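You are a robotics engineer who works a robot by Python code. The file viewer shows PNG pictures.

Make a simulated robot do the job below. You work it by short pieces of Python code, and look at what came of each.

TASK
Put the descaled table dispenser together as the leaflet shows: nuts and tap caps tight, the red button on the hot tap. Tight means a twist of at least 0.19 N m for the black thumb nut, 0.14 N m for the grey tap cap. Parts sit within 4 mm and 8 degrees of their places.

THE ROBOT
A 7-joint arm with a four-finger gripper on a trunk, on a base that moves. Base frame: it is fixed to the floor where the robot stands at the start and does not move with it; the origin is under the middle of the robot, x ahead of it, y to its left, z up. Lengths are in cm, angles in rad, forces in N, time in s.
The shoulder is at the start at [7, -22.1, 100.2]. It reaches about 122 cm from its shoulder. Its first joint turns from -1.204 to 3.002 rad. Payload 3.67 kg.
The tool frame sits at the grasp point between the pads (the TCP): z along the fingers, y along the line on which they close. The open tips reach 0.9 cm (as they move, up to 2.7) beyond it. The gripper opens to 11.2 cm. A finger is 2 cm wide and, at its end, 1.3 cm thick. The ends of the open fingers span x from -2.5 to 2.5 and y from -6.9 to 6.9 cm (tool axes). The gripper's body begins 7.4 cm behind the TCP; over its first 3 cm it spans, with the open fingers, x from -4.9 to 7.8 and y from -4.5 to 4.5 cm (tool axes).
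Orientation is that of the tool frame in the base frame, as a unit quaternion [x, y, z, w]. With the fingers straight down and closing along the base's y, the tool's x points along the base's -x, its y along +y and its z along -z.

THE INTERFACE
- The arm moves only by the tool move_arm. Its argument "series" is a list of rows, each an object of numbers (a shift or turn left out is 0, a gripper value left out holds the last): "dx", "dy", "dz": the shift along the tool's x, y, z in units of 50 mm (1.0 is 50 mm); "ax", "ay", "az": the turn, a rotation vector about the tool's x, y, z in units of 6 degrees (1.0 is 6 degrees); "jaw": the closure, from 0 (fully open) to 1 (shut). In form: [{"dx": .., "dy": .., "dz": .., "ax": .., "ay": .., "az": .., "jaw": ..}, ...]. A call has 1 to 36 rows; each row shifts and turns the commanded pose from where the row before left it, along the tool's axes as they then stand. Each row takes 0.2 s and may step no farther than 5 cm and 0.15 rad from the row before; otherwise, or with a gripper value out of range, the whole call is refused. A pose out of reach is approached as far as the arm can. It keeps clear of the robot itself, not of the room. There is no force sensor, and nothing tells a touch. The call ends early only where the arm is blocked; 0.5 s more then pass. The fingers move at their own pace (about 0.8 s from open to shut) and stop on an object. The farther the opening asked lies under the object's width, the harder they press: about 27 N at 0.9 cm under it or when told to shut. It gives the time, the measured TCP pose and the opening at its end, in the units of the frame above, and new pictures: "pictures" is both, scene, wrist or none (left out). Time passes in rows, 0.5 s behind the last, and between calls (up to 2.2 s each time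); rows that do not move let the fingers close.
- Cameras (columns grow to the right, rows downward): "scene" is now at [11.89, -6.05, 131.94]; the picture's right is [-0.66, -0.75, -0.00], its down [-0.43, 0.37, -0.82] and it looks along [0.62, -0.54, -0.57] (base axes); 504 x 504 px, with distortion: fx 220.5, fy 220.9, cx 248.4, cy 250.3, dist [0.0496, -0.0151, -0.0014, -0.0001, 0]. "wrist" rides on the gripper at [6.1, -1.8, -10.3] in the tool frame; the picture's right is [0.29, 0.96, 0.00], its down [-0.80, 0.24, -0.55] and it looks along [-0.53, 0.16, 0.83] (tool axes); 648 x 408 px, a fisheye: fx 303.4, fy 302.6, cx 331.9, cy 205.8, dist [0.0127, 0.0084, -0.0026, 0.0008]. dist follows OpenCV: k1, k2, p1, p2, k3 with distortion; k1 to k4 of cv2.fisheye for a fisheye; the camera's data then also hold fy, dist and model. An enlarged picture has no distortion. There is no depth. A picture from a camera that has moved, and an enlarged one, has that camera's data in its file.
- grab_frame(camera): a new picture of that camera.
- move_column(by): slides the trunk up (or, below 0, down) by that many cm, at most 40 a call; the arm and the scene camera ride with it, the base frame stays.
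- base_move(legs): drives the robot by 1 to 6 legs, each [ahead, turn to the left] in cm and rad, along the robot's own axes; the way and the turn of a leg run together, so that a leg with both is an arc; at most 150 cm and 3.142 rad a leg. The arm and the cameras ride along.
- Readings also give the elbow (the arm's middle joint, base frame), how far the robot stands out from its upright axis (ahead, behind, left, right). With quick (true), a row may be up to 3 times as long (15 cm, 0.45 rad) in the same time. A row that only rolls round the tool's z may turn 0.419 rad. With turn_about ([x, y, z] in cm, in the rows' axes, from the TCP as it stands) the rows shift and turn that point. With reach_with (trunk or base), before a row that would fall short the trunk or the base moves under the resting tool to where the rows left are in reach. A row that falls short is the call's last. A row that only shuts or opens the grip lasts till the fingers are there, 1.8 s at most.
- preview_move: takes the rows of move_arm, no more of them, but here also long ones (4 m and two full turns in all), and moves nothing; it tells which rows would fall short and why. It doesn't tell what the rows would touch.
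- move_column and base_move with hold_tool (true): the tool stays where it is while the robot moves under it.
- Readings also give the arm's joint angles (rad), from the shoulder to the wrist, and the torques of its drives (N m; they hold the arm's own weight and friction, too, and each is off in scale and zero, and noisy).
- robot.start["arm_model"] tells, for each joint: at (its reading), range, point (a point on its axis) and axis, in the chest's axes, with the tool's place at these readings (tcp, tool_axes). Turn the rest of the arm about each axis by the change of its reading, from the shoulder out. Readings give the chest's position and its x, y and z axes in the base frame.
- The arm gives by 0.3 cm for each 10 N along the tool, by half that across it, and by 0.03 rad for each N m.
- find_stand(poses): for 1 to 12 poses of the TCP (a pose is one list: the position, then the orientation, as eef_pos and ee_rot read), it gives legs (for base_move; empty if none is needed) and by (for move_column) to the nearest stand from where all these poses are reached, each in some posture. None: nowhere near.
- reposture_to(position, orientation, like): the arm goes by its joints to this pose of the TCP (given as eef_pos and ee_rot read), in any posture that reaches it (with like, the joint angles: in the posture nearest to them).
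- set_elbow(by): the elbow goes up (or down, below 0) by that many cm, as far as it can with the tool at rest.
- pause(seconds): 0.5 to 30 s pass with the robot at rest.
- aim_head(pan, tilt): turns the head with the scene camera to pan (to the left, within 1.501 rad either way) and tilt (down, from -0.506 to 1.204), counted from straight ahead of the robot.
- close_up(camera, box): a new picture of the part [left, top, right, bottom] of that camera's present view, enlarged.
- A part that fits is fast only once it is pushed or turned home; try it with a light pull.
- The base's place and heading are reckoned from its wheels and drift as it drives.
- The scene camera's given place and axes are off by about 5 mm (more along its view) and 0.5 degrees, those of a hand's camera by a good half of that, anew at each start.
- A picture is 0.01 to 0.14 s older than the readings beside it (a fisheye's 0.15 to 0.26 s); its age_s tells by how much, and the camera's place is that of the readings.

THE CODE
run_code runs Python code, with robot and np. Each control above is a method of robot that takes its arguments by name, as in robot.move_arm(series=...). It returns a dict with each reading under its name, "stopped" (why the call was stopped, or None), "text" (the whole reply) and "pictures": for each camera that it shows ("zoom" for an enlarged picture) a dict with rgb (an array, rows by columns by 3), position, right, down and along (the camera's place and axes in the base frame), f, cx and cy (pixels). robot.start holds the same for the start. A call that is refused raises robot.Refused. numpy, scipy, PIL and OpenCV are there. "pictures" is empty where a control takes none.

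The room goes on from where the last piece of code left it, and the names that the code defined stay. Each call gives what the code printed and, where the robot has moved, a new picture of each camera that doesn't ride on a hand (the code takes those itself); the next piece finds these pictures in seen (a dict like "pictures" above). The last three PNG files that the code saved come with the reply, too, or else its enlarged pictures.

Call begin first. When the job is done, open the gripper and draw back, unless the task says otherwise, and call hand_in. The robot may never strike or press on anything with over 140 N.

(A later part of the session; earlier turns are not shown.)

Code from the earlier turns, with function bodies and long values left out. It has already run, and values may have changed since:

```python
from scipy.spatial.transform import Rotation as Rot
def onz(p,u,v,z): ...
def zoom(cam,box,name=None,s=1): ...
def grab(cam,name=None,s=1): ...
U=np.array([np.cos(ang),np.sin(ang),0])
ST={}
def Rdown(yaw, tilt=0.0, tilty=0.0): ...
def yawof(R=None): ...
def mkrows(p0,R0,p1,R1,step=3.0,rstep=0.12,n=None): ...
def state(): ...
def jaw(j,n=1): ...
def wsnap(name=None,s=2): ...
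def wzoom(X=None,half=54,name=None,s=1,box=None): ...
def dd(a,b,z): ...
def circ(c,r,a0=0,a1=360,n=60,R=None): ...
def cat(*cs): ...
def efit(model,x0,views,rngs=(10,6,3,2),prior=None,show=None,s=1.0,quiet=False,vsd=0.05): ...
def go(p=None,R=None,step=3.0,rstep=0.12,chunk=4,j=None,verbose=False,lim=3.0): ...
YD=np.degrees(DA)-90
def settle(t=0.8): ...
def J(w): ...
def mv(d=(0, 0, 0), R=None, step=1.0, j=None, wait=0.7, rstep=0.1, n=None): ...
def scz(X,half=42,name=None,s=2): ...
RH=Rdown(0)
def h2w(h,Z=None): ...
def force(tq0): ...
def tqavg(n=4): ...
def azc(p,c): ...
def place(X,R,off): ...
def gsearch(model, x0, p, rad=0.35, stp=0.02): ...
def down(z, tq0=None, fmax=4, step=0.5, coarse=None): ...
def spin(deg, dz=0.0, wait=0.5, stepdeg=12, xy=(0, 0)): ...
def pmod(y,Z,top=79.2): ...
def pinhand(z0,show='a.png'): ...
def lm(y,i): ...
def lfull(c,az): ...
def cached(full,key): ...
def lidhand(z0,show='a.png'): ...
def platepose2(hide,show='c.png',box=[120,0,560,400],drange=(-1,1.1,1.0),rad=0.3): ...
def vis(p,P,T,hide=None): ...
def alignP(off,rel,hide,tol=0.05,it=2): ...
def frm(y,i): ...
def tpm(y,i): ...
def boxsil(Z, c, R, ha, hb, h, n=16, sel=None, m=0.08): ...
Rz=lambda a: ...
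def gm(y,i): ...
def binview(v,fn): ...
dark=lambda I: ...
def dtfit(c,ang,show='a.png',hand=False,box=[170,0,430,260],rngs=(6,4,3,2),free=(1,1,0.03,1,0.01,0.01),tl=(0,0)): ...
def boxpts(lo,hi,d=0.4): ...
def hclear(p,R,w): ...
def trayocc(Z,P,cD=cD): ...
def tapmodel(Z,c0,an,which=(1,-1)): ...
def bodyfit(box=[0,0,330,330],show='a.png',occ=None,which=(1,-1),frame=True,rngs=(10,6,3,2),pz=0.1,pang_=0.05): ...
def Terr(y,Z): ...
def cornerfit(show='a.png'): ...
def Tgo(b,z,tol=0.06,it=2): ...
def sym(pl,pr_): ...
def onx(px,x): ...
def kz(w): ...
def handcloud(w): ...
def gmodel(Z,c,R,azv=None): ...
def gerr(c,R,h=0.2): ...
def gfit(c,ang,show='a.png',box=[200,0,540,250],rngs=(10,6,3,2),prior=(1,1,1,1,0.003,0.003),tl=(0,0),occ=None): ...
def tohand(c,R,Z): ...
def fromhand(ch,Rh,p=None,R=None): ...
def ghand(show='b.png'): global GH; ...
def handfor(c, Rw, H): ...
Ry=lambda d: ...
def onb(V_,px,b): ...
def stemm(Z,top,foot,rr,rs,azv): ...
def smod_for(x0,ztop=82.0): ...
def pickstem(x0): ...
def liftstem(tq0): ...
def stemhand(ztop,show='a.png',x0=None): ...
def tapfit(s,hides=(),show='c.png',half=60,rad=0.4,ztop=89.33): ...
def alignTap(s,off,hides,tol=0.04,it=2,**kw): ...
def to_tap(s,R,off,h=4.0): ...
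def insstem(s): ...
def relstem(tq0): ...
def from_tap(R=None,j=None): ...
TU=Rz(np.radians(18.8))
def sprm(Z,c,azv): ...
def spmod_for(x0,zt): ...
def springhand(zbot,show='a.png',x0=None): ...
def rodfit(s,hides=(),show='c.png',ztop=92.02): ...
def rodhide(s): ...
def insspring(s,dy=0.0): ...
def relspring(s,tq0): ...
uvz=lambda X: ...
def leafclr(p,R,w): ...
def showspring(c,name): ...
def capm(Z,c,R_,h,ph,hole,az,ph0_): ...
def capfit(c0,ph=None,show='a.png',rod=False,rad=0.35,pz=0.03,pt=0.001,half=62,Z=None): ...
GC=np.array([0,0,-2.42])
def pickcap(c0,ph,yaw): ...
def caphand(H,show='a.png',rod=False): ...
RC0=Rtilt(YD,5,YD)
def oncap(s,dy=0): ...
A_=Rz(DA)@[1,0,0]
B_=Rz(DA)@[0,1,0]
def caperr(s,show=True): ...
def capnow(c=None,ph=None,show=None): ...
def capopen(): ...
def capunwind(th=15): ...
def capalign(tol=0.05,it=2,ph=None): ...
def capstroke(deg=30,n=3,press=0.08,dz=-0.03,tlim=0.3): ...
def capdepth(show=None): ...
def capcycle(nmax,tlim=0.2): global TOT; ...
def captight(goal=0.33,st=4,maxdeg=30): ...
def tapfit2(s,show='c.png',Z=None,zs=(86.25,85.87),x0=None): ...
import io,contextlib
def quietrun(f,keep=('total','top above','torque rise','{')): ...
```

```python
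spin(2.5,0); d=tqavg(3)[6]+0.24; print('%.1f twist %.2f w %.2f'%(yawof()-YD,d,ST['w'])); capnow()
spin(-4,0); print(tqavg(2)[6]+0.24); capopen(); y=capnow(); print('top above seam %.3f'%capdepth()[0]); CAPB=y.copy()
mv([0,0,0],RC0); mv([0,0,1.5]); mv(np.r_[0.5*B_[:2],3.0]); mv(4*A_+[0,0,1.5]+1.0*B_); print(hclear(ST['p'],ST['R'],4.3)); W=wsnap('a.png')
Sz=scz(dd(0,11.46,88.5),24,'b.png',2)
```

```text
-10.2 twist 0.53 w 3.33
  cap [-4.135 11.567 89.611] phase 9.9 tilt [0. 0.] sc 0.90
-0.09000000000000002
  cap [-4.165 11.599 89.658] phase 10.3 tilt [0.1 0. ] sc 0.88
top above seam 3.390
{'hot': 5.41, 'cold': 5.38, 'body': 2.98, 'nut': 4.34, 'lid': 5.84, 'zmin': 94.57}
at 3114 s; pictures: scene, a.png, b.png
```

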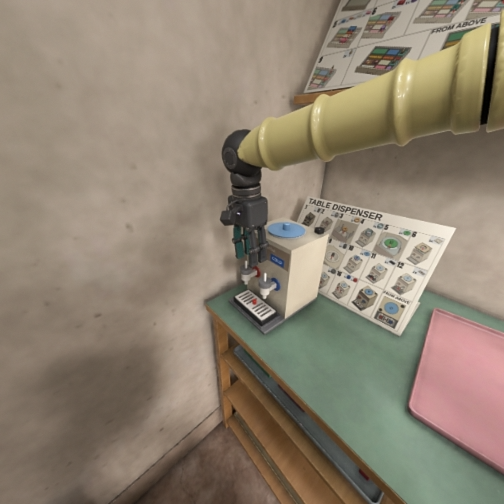

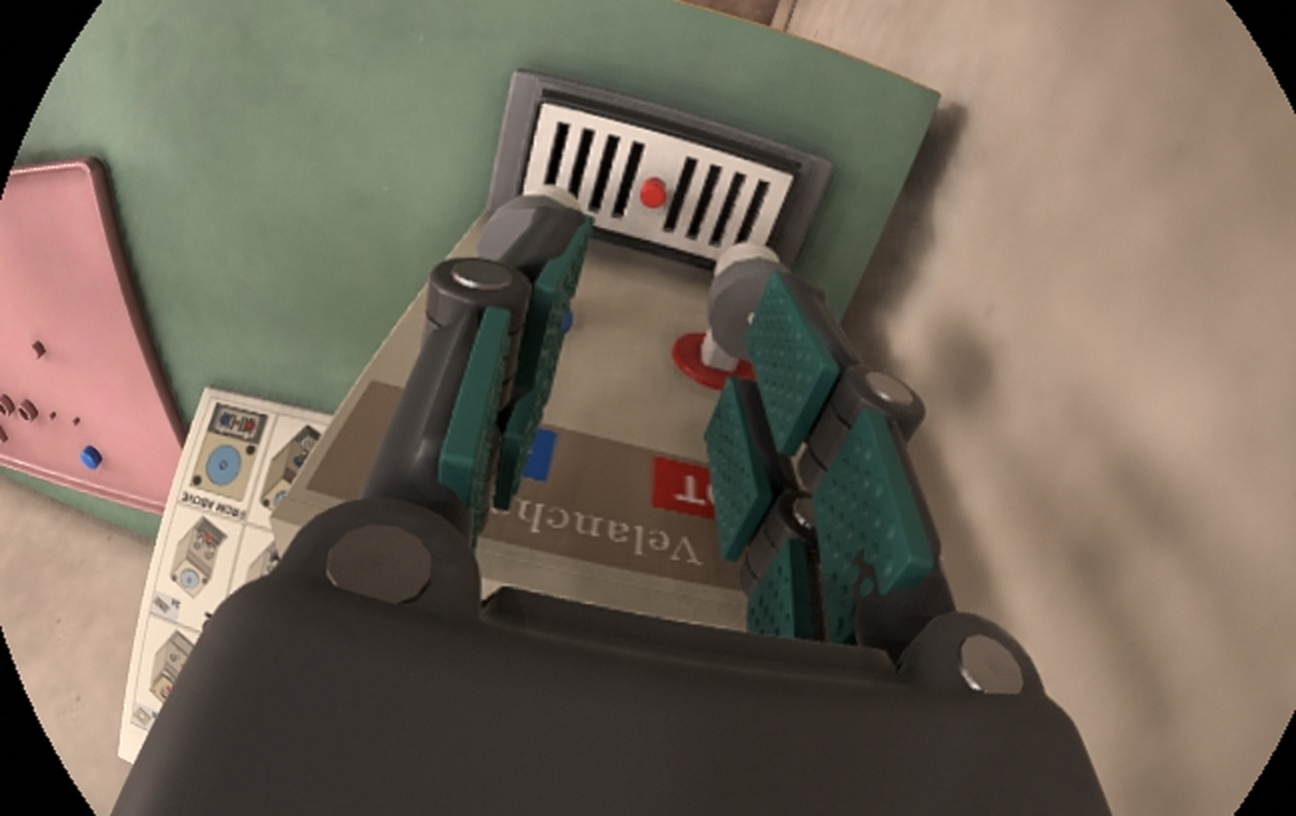

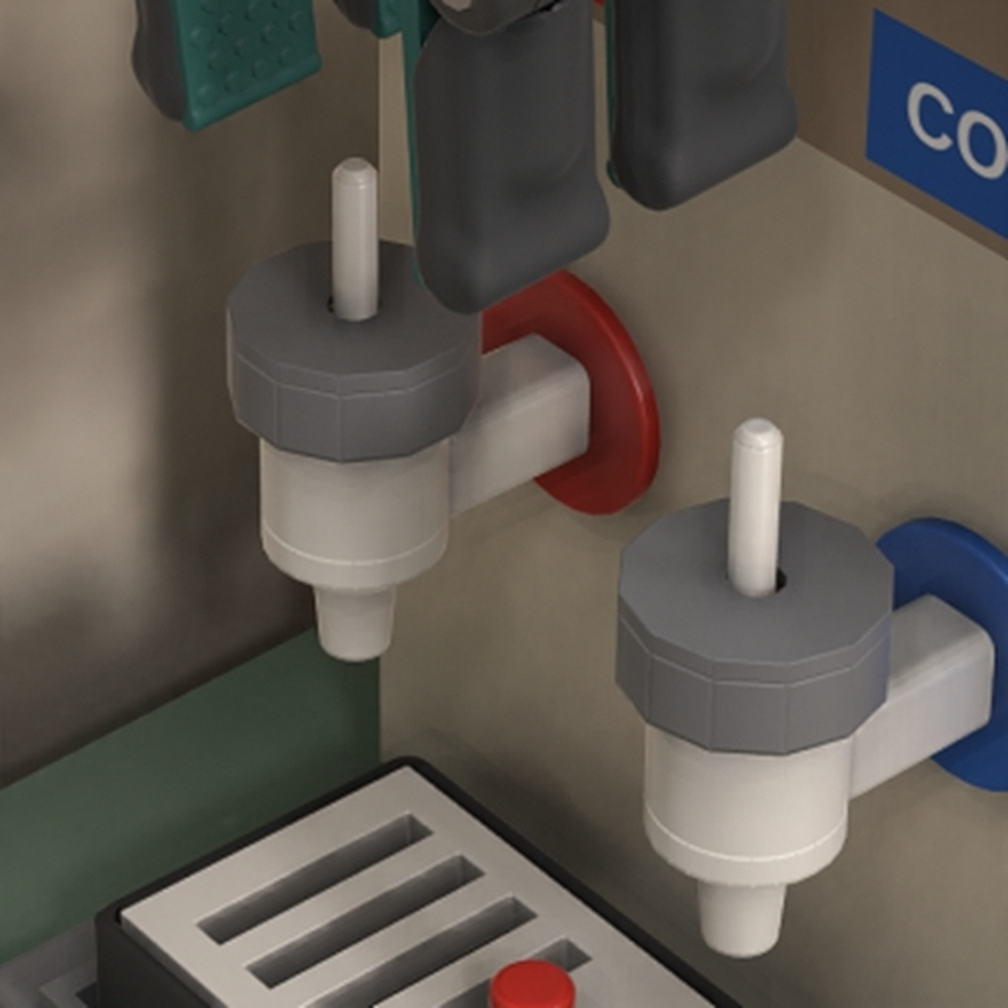

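```python
R=Rdown(-71); from_tap(R); 
S=grab('scene'); Zl=zoom('scene',[340,275,424,335],'a.png',2)
p=place([32.35,-73.15,83.0],R,GC); go([p[0],p[1],95],R); go(p,R); settle(); state(); W=wsnap('b.png'); Z=wzoom([32.35,-73.15,77.2],54,'c.png')
```

```text
t 3129.1 p [ 32.56 -73.23  85.49] yaw -70.88 zaxis [-0.001 -0.002 -1.   ] w 4.19 
  q [ 2.386  1.391  0.955  1.801 -1.401 -1.726  0.552] tq [ 23.65 -29.32  18.72  -4.69   0.09   0.08  -0.28] elbow [-1.55, -40.57, 99.91] chest [53.68, 9.53, 92.35]
at 3129 s; pictures: scene, a.png, b.png, c.png
```

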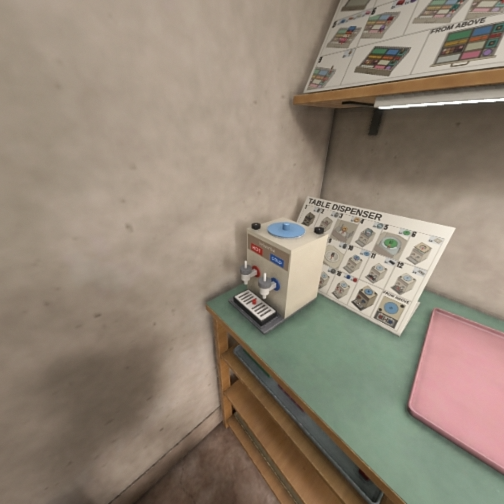

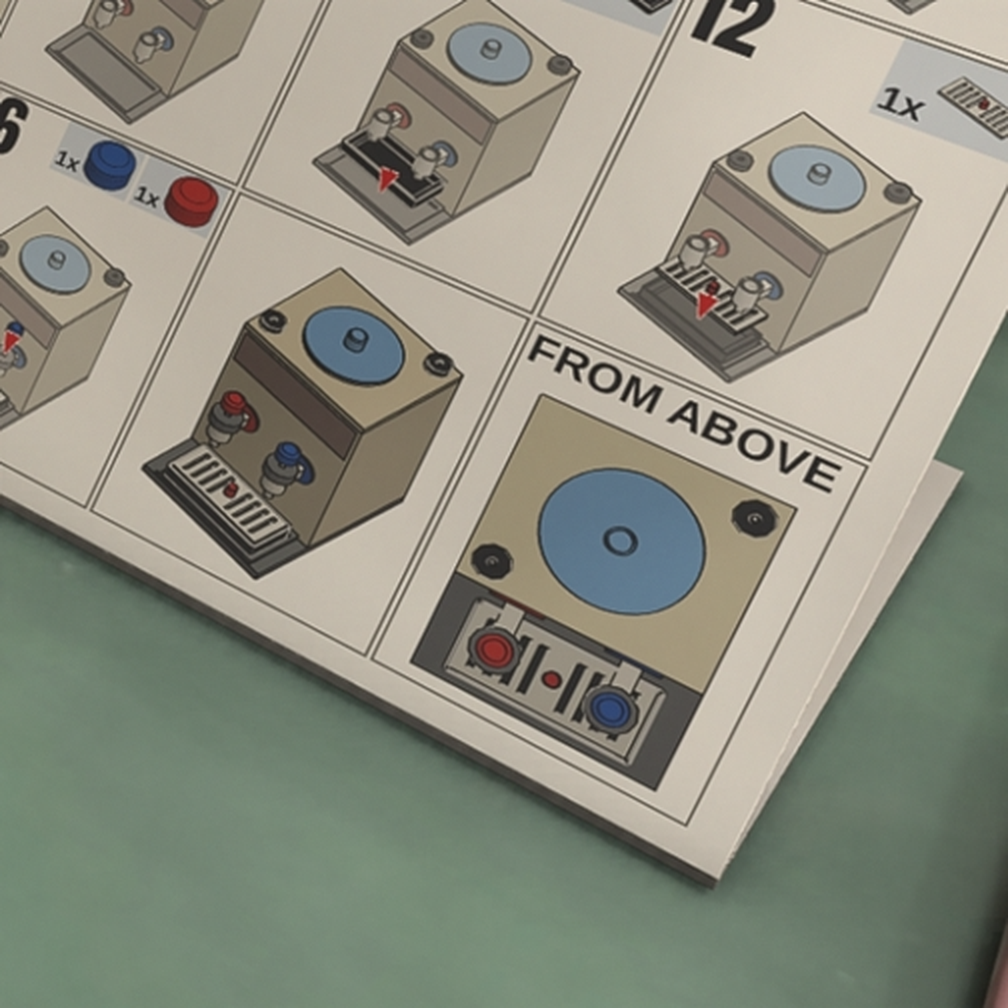

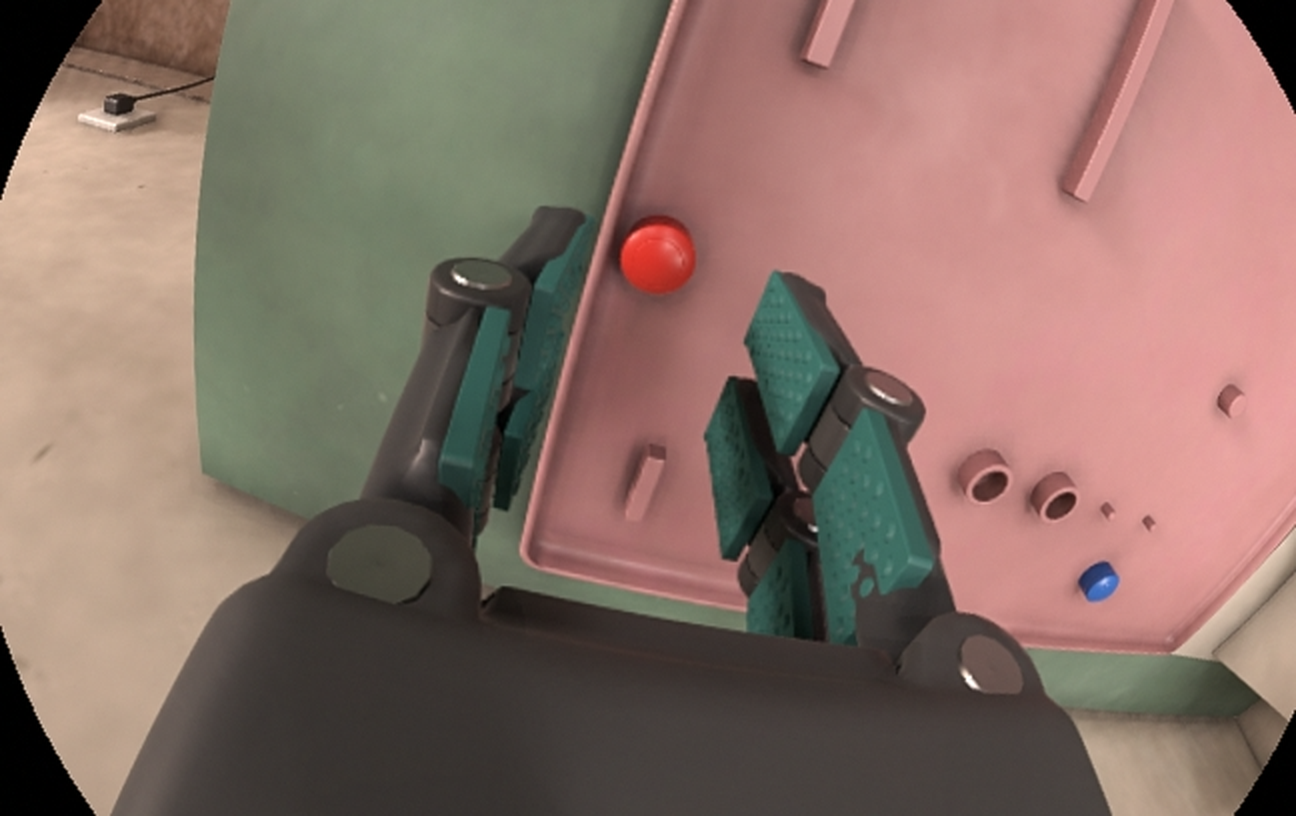

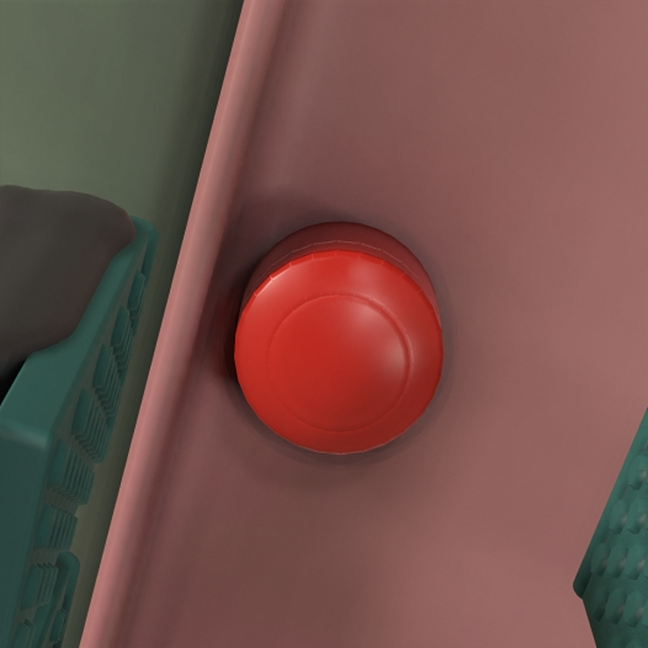

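```python
Z1=Z
RBt=Rdown(18.8); GB=np.array([-1.47,0,-2.3])
print(robot.preview_move(series=mkrows(ST['p'],ST['R'],place([32.35,-73.15,83],RBt,GB),RBt,10,0.4))['text'][:500])
go(place([32.35,-73.15,84],RBt,GB),RBt); go(place([32.35,-73.15,81.5],RBt,GB),RBt); settle(); state(); W=wsnap('b.png'); Z2=wzoom([32.35,-73.15,77.2],54,'c.png')
```

```text
every row is in reach
t 3135.3 p [ 33.78 -72.75  83.9 ] yaw 18.76 zaxis [ 0.002  0.002 -1.   ] w 4.19 
  q [ 2.344  1.391  0.97   1.824 -1.403 -1.696 -0.99 ] tq [ 24.52 -27.77  18.56  -4.5    0.09   0.18  -0.24] elbow [-1.82, -40.8, 99.41] chest [53.72, 9.59, 92.35]
at 3135 s; pictures: scene, b.png, c.png
```

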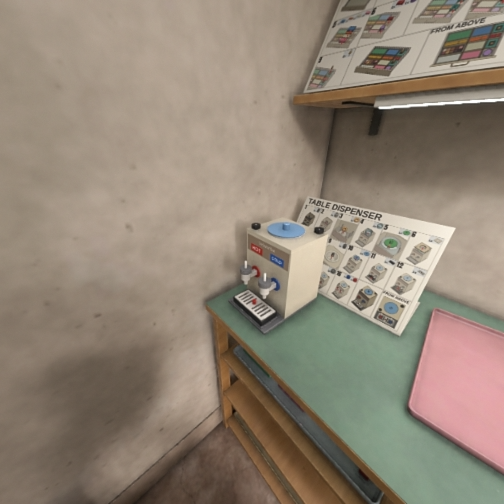

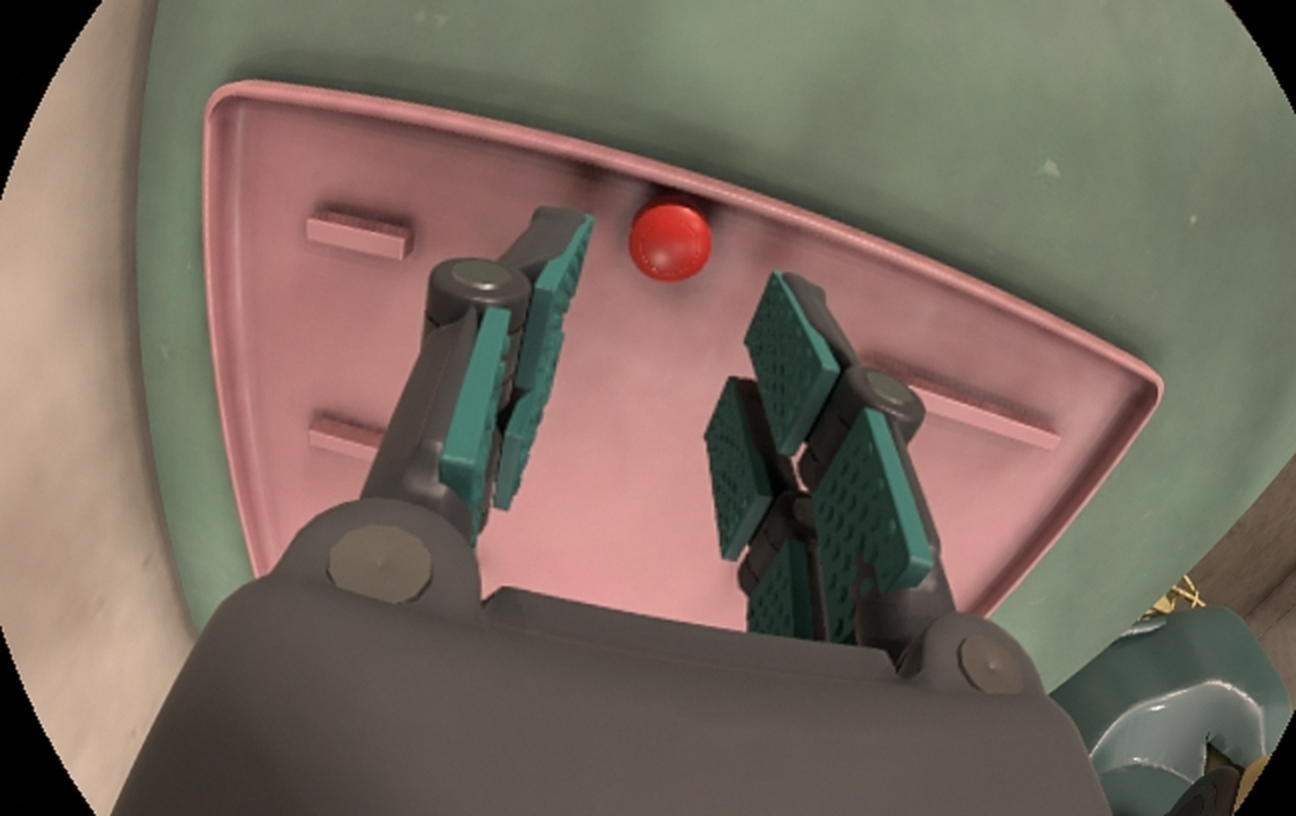

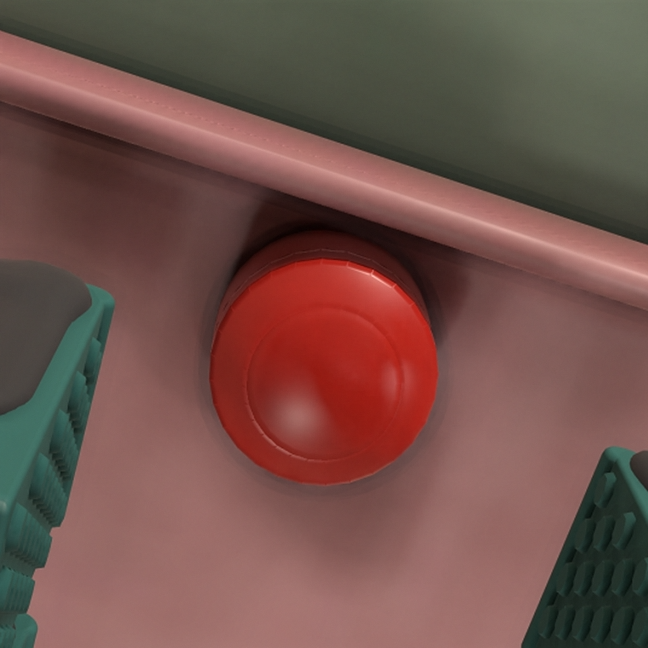

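```python
def bm(y,i):
    Z=[Z1,Z2][i]; az=azc(Z,y[:2]); c=np.array([y[0],y[1],0.])
    return cat(circ(c+[0,0,y[3]],y[2],n=40),circ(c+[0,0,y[5]],y[4],n=24),circ(c+[0,0,76.38],y[2],az-45,az+45,12))
c1=onz(Z1,339,352,77.5); c2=onz(Z2,324,372,77.5); print(c1,c2)
y=efit(bm,[*((c1+c2)/2)[:2],1.2,77.5,0.8,77.7],[Z1,Z2],(8,5,3,2),show='a.png'); print(y,ST['vs'])
for px in[(324,140),(324,165),(324,195)]: print([round((onz(Z2,*px,z)-np.r_[y[:2],0])@TU,2) for z in(77.7,77.0,76.4)])
print(TU)
```

```text
[ 32.459 -73.066  77.5  ] [ 32.464 -73.05   77.5  ]
fit [ 32.478 -73.058   1.188  77.561   0.792  77.859] n 142 med|r| 0.18 inl 0.96 vshift 0.026
[ 32.478 -73.058   1.188  77.561   0.792  77.859] [[ 0.017  0.019 -0.026]
 [-0.017 -0.019  0.019]]
Traceback (most recent call last):
  File "code230", line 6, in <module>
    for px in[(324,140),(324,165),(324,195)]: print([round((onz(Z2,*px,z)-np.r_[y[:2],0])@TU,2) for z in(77.7,77.0,76.4)])
                                                     ~~~~~^^^^^^^^^^^^^^^^^^^^^^^^^^^^^^^^^^^^^
TypeError: type numpy.ndarray doesn't define __round__ method
at 3135 s; pictures: a.png
```

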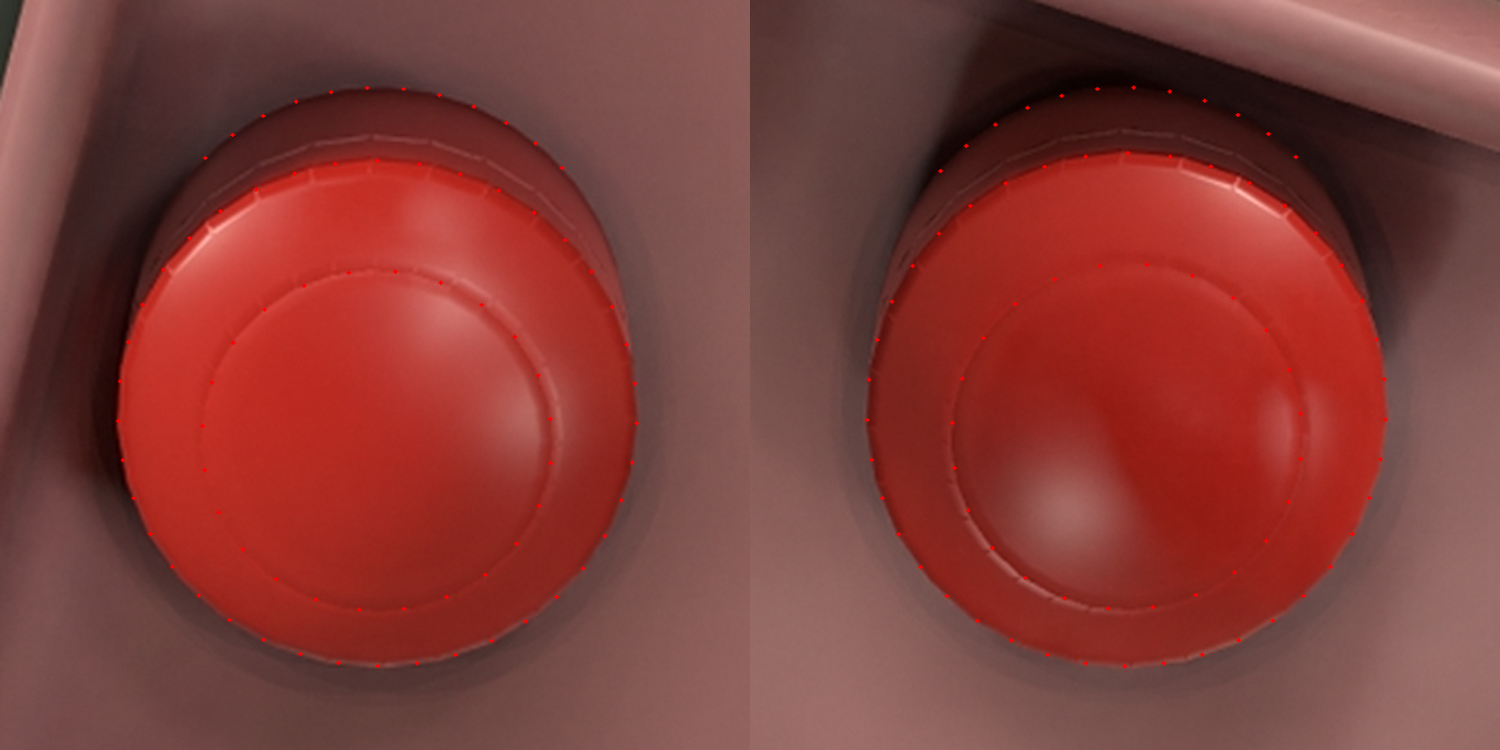

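```python
BR=y.copy(); tu=np.array([np.cos(np.radians(18.8)),np.sin(np.radians(18.8)),0])
for px in[(324,140),(324,165),(324,195)]: print([round(float((onz(Z2,*px,z)-np.r_[y[:2],0])@tu),2) for z in(77.7,77.0,76.4)])
for s in(1,-1):
  for gx in(-1.47,-1.7):
    for th in(60,75,90,105,120,135,150,180):
        R=Rdown(YD+th); p=place(dd(4*s,11.55,91.2),R,[gx,0,-3.08]); print(s,gx,th,hclear(p,R,3.2))
```

```text
[-2.2, -2.08, -1.98]
[-1.99, -1.86, -1.75]
[-1.73, -1.58, -1.46]
1 -1.47 60 {'hot': 2.02, 'cold': 5.11, 'body': 0.0, 'nut': 0.02, 'lid': 3.33, 'zmin': 91.41}
1 -1.47 75 {'hot': 2.02, 'cold': 5.77, 'body': 0.0, 'nut': 0.18, 'lid': 3.52, 'zmin': 91.41}
1 -1.47 90 {'hot': 2.02, 'cold': 6.2, 'body': 0.32, 'nut': 1.04, 'lid': 3.46, 'zmin': 91.41}
1 -1.47 105 {'hot': 2.02, 'cold': 5.81, 'body': 0.17, 'nut': 1.51, 'lid': 3.6, 'zmin': 91.41}
1 -1.47 120 {'hot': 2.02, 'cold': 5.17, 'body': 0.28, 'nut': 1.54, 'lid': 3.43, 'zmin': 91.41}
1 -1.47 135 {'hot': 2.03, 'cold': 4.6, 'body': 0.65, 'nut': 1.53, 'lid': 3.43, 'zmin': 91.41}
1 -1.47 150 {'hot': 2.03, 'cold': 4.24, 'body': 1.25, 'nut': 1.87, 'lid': 3.43, 'zmin': 91.41}
1 -1.47 180 {'hot': 2.03, 'cold': 4.3, 'body': 2.97, 'nut': 2.83, 'lid': 3.57, 'zmin': 91.41}
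1 -1.7 60 {'hot': 2.02, 'cold': 5.32, 'body': 0.0, 'nut': 0.0, 'lid': 3.33, 'zmin': 91.41}
1 -1.7 75 {'hot': 2.02, 'cold': 5.98, 'body': 0.0, 'nut': 0.17, 'lid': 3.52, 'zmin': 91.41}
1 -1.7 90 {'hot': 2.02, 'cold': 6.41, 'body': 0.32, 'nut': 1.04, 'lid': 3.54, 'zmin': 91.41}
1 -1.7 105 {'hot': 2.02, 'cold': 6.03, 'body': 0.23, 'nut': 1.51, 'lid': 3.63, 'zmin': 91.41}
1 -1.7 120 {'hot': 2.02, 'cold': 5.38, 'body': 0.39, 'nut': 1.54, 'lid': 3.43, 'zmin': 91.41}
1 -1.7 135 {'hot': 2.03, 'cold': 4.78, 'body': 0.81, 'nut': 1.65, 'lid': 3.43, 'zmin': 91.41}
1 -1.7 150 {'hot': 2.03, 'cold': 4.37, 'body': 1.45, 'nut': 2.0, 'lid': 3.45, 'zmin': 91.41}
1 -1.7 180 {'hot': 2.03, 'cold': 4.3, 'body': 3.2, 'nut': 2.83, 'lid': 3.62, 'zmin': 91.41}
-1 -1.47 60 {'hot': 2.77, 'cold': 2.02, 'body': 0.0, 'nut': 4.79, 'lid': 1.87, 'zmin': 91.41}
-1 -1.47 75 {'hot': 3.22, 'cold': 2.02, 'body': 0.0, 'nut': 4.47, 'lid': 2.11, 'zmin': 91.41}
-1 -1.47 90 {'hot': 3.64, 'cold': 2.02, 'body': 0.32, 'nut': 4.55, 'lid': 2.88, 'zmin': 91.41}
-1 -1.47 105 {'hot': 3.18, 'cold': 2.02, 'body': 0.17, 'nut': 4.98, 'lid': 3.52, 'zmin': 91.41}
-1 -1.47 120 {'hot': 2.75, 'cold': 2.02, 'body': 0.28, 'nut': 5.54, 'lid': 3.45, 'zmin': 91.41}
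-1 -1.47 135 {'hot': 2.81, 'cold': 2.03, 'body': 0.65, 'nut': 6.56, 'lid': 3.5, 'zmin': 91.41}
-1 -1.47 150 {'hot': 3.43, 'cold': 2.03, 'body': 1.25, 'nut': 7.0, 'lid': 3.46, 'zmin': 91.41}
-1 -1.47 180 {'hot': 4.3, 'cold': 2.03, 'body': 2.97, 'nut': 6.09, 'lid': 3.43, 'zmin': 91.41}
-1 -1.7 60 {'hot': 2.62, 'cold': 2.02, 'body': 0.0, 'nut': 4.58, 'lid': 1.69, 'zmin': 91.41}
-1 -1.7 75 {'hot': 3.04, 'cold': 2.02, 'body': 0.0, 'nut': 4.27, 'lid': 2.01, 'zmin': 91.41}
-1 -1.7 90 {'hot': 3.46, 'cold': 2.02, 'body': 0.32, 'nut': 4.39, 'lid': 2.88, 'zmin': 91.41}
-1 -1.7 105 {'hot': 3.01, 'cold': 2.02, 'body': 0.23, 'nut': 4.84, 'lid': 3.52, 'zmin': 91.41}
-1 -1.7 120 {'hot': 2.61, 'cold': 2.02, 'body': 0.39, 'nut': 5.49, 'lid': 3.49, 'zmin': 91.41}
-1 -1.7 135 {'hot': 2.74, 'cold': 2.03, 'body': 0.81, 'nut': 6.56, 'lid': 3.59, 'zmin': 91.41}
-1 -1.7 150 {'hot': 3.43, 'cold': 2.03, 'body': 1.45, 'nut': 7.0, 'lid': 3.47, 'zmin': 91.41}
-1 -1.7 180 {'hot': 4.3, 'cold': 2.03, 'body': 3.2, 'nut': 6.09, 'lid': 3.43, 'zmin': 91.41}
at 3135 s; pictures: none, as the robot has not moved
```

```python
BT=dict(r=1.19,sh=1.18,rt=0.795,top=1.48)
def btnfit(c0,show='a.png',rad=0.3,pz=0.03,pt=0.001,Rw=None,half=50,Z=None,hid=None):
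    # c0: centre of the button's underside
    c0=np.array(c0,float)
    if Z is None: W=wsnap(); Z=wzoom(c0+[0,0,0.9],half)
    az=azc(Z,c0[:2]); R0=np.eye(3) if Rw is None else Rw
    A,TA=cat(circ([0,0,BT['sh']],BT['r'],n=44),circ([0,0,BT['top']],BT['rt'],n=20),circ([0,0,0],BT['r'],az-45,az+45,12))
    def full(c,Rm): return A@Rm.T+c,TA@Rm.T
    P,T=full(c0,R0); ok=vis(Z,P,T)
    x,sc=gsearch(lambda y:tuple(a[ok] for a in full(np.r_[y[:2],c0[2]],R0)),c0[:2],Z,rad,0.02)
    y=efit(lambda y,i:tuple(a[ok] for a in full(y[:3],Rot.from_rotvec([y[3]/10,y[4]/10,0]).as_matrix()@R0)),[*x,c0[2],0,0],[Z],(4,3,2),prior=[1,1,pz,pt,pt],show=show,quiet=True)
    ST['Z']=Z; ST['sc']=sc; return y[:3],Rot.from_rotvec([y[3]/10,y[4]/10,0]).as_matrix()@R0
GB=np.array([-1.55,0,-3.08])
def pickbtn(c0,R):
    c=np.r_[c0[:2],76.38]; mv(place([*c[:2],78.7],R,GB)-ST['p'],R,j=J(3.4)); c,_=btnfit(c,None)
    for z in(77.6,76.9,76.38):
        e=np.r_[c[:2],z+(c[2]-76.38)]-h2w(GB,ST['Z']); print('btn',c,'%.2f'%ST['sc'],'err',e,'tilt',(ST['Z']['TR'][:2,2]*1000).round(1))
        if np.linalg.norm(e[:2])>0.05: mv(np.r_[0.85*e[:2],0])
        tq0=down(ST['p'][2]+e[2],step=0.3,fmax=2.5); c,_=btnfit(np.r_[c[:2],76.38],'a.png')
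    e=c-h2w(GB,ST['Z']); print('err',e)
    if np.linalg.norm(e[:2])>0.1: mv(np.r_[0.8*e[:2],0])
    return c,tq0
cR,tq0=pickbtn(BR[:2],RBt); print(ST['p'],ST['w']); W=wsnap('b.png')
```

```text
btn [ 32.485 -73.025  76.344] 0.85 err [ 0.076 -0.061 -0.965] tilt [-2.4 -5.1]
btn [ 32.509 -73.078  76.318] 0.81 err [ 0.112 -0.003 -0.847] tilt [-2.4 -5. ]
btn [ 32.485 -73.068  76.371] 0.83 err [-0.109  0.108 -0.423] tilt [-2.4 -4.9]
err [ 0.028 -0.043  0.016]
[ 33.92 -72.54  79.35] 3.4
at 3150 s; pictures: scene, a.png, b.png
```

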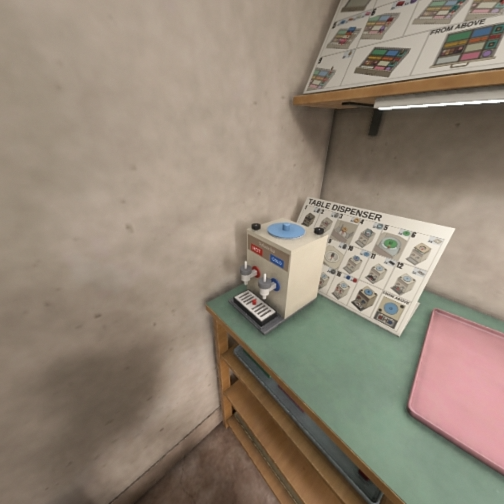

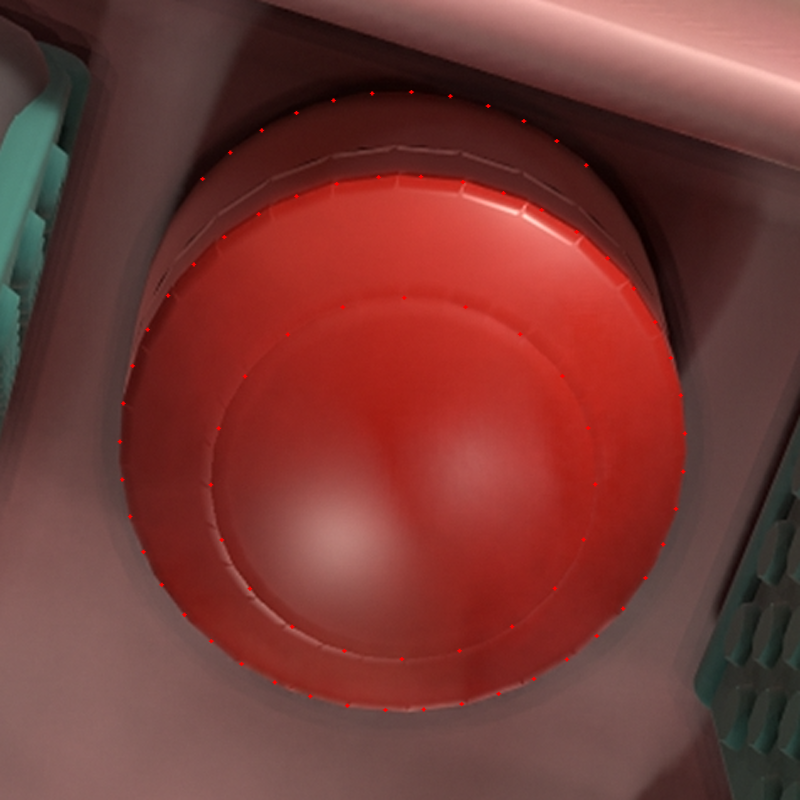

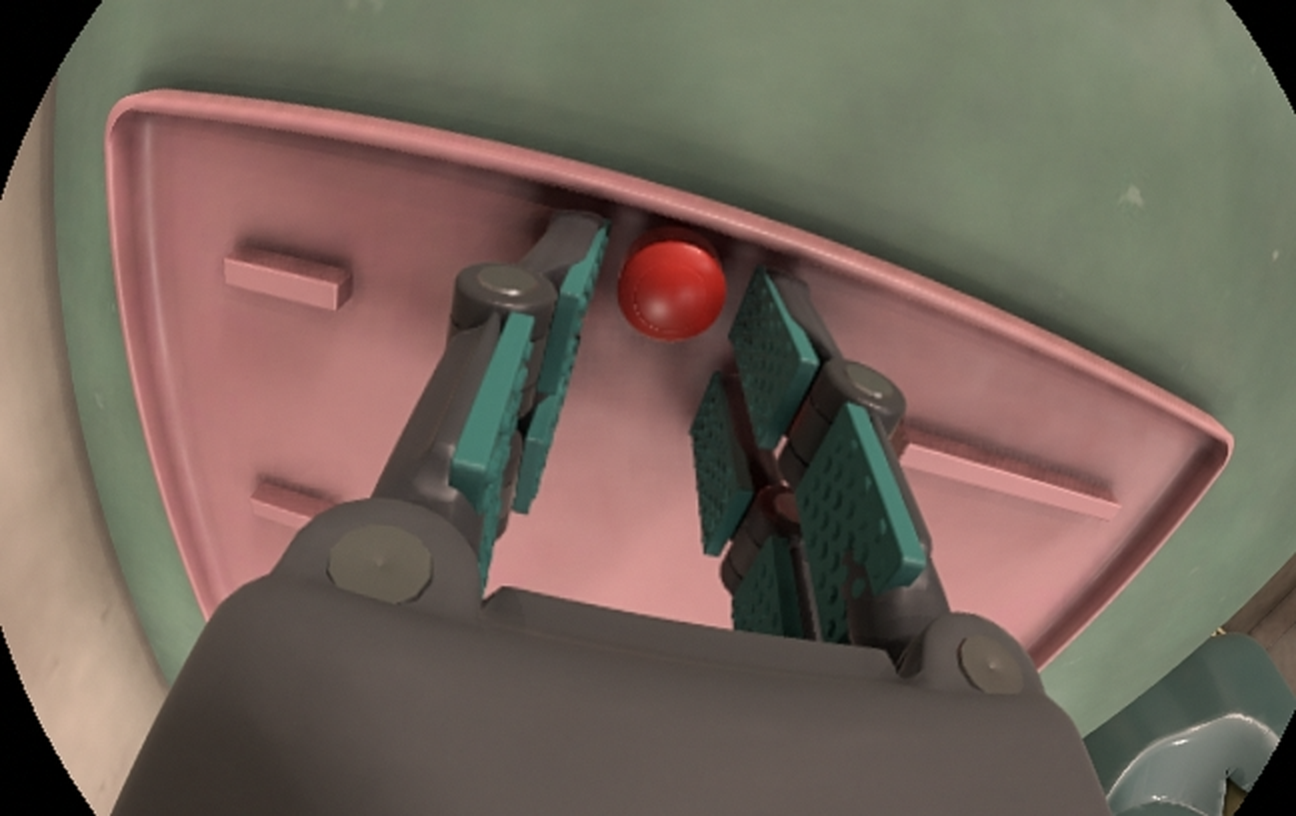

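```python
def btnhand(H,show='a.png'):
    c,Rw=fromhand(*H); c,Rw=btnfit(c,show,rad=0.12,pz=0.04,pt=0.3,Rw=Rw); H2=tohand(c,Rw,ST['Z'])
    print('button in hand',H2[0],'world tilt',np.degrees(Rw[:2,2]).round(1),'sc %.2f'%ST['sc']); return H2
def gripbtn(c,tq0):
    jaw(J(2.7)); settle(0.5); jaw(J(2.3)); jaw(1); settle(0.7); print('w',ST['w'],force(tq0)[:3].round(1))
    c,Rw=btnfit(np.r_[c[:2],76.38],None,rad=0.2); H=tohand(c,Rw,ST['Z']); print('in hand',H[0])
    mv([0,0,1.6],step=0.4); mv([0,0,2.5]); return btnhand(H)
BH=gripbtn(cR,tq0); print(ST['w']); W=wsnap('b.png')
```

```text
w 2.36 [ 0.3  0.1 -0. ]
in hand [-1.493  0.003 -3.032]
button in hand [-1.497 -0.    -3.035] world tilt [0.1 0. ] sc 0.81
2.36
at 3157 s; pictures: scene, a.png, b.png
```

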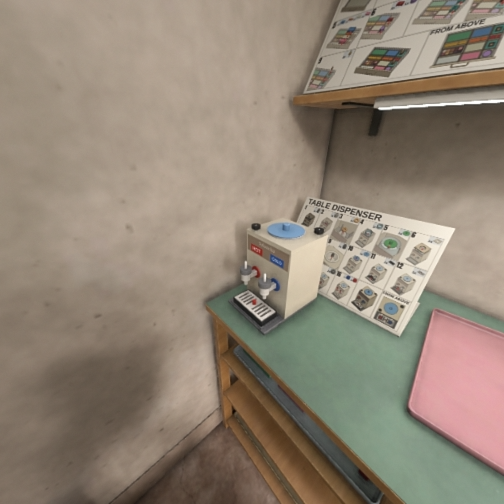

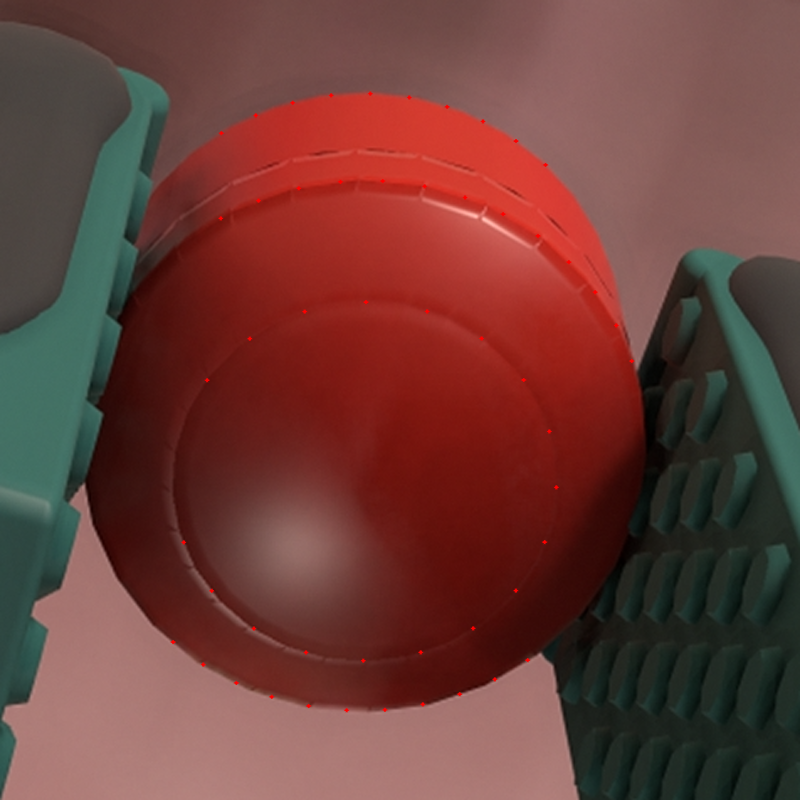

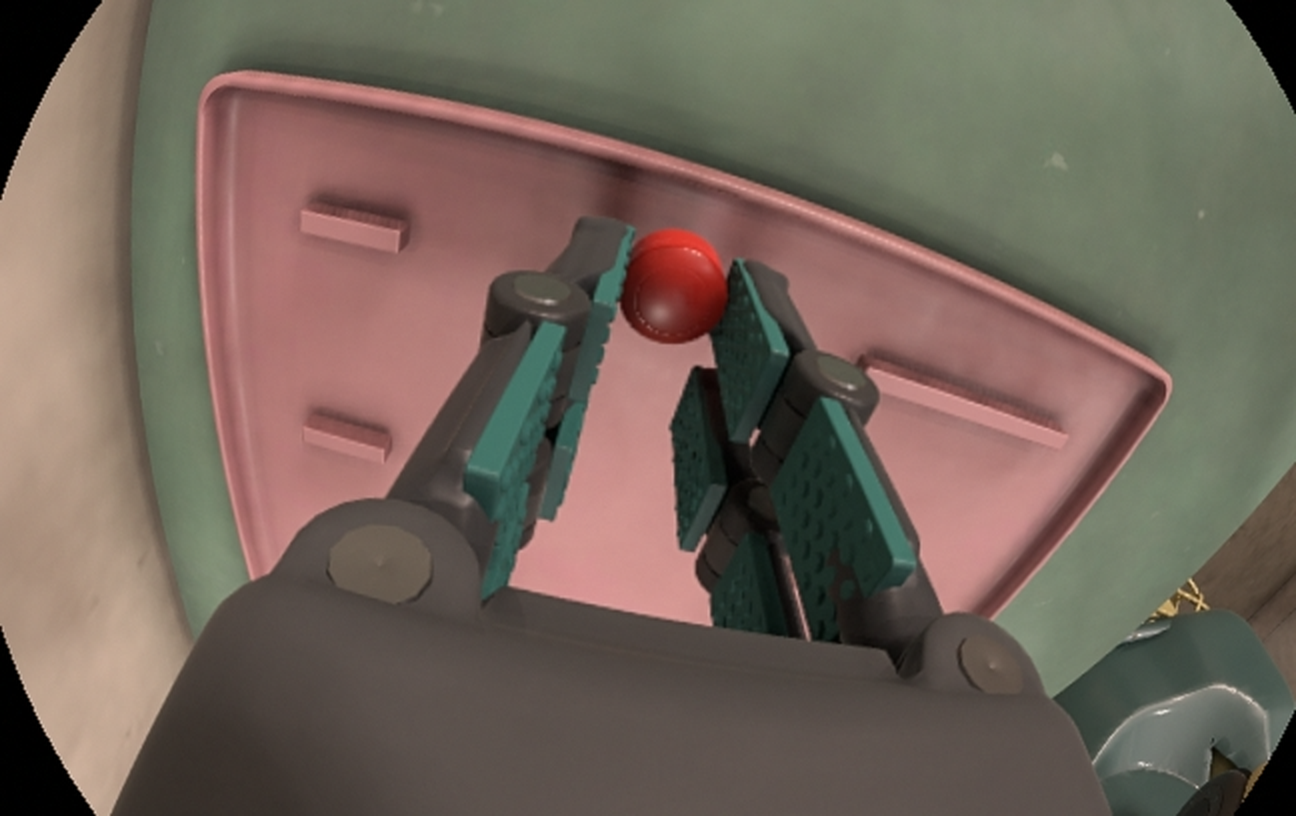

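```python
RBT=Rdown(YD+135); offB=BH[0].copy()
p=place(dd(4,11.55,91.2),RBT,offB); Q=p+handcloud(3.4)@RH@RBT.T; print('umax',(Q@U).max(),hclear(p,RBT,3.4))
to_tap(1,RBT,offB,7.5); state(); BH=btnhand(BH,None); offB=BH[0].copy()
HB=[(offB[0],offB[1],1.25,offB[2],offB[2]+1.3)]
W=wsnap('a.png'); Z=wzoom(dd(4,11.5,90.5),54,'b.png'); Sz=scz(dd(4,11.46,92.5),20,'c.png',2)
```

```text
umax 110.7304847981159 {'hot': 2.0, 'cold': 4.56, 'body': 0.6, 'nut': 1.5, 'lid': 3.39, 'zmin': 91.37}
t 3173.6 p [112.75 -23.91 100.03] yaw 54.51 zaxis [-0.003  0.001 -1.   ] w 2.36 
  q [ 2.276 -0.141  1.363  1.358 -0.819 -1.464 -0.637] tq [ 37.88  17.37  13.32 -13.48   0.09   0.17  -0.25] elbow [65.9, -36.04, 124.92] chest [53.78, 9.68, 92.15]
button in hand [-1.512  0.007 -2.994] world tilt [ 0.6 -0.6] sc 0.64
at 3174 s; pictures: scene, a.png, b.png, c.png
```

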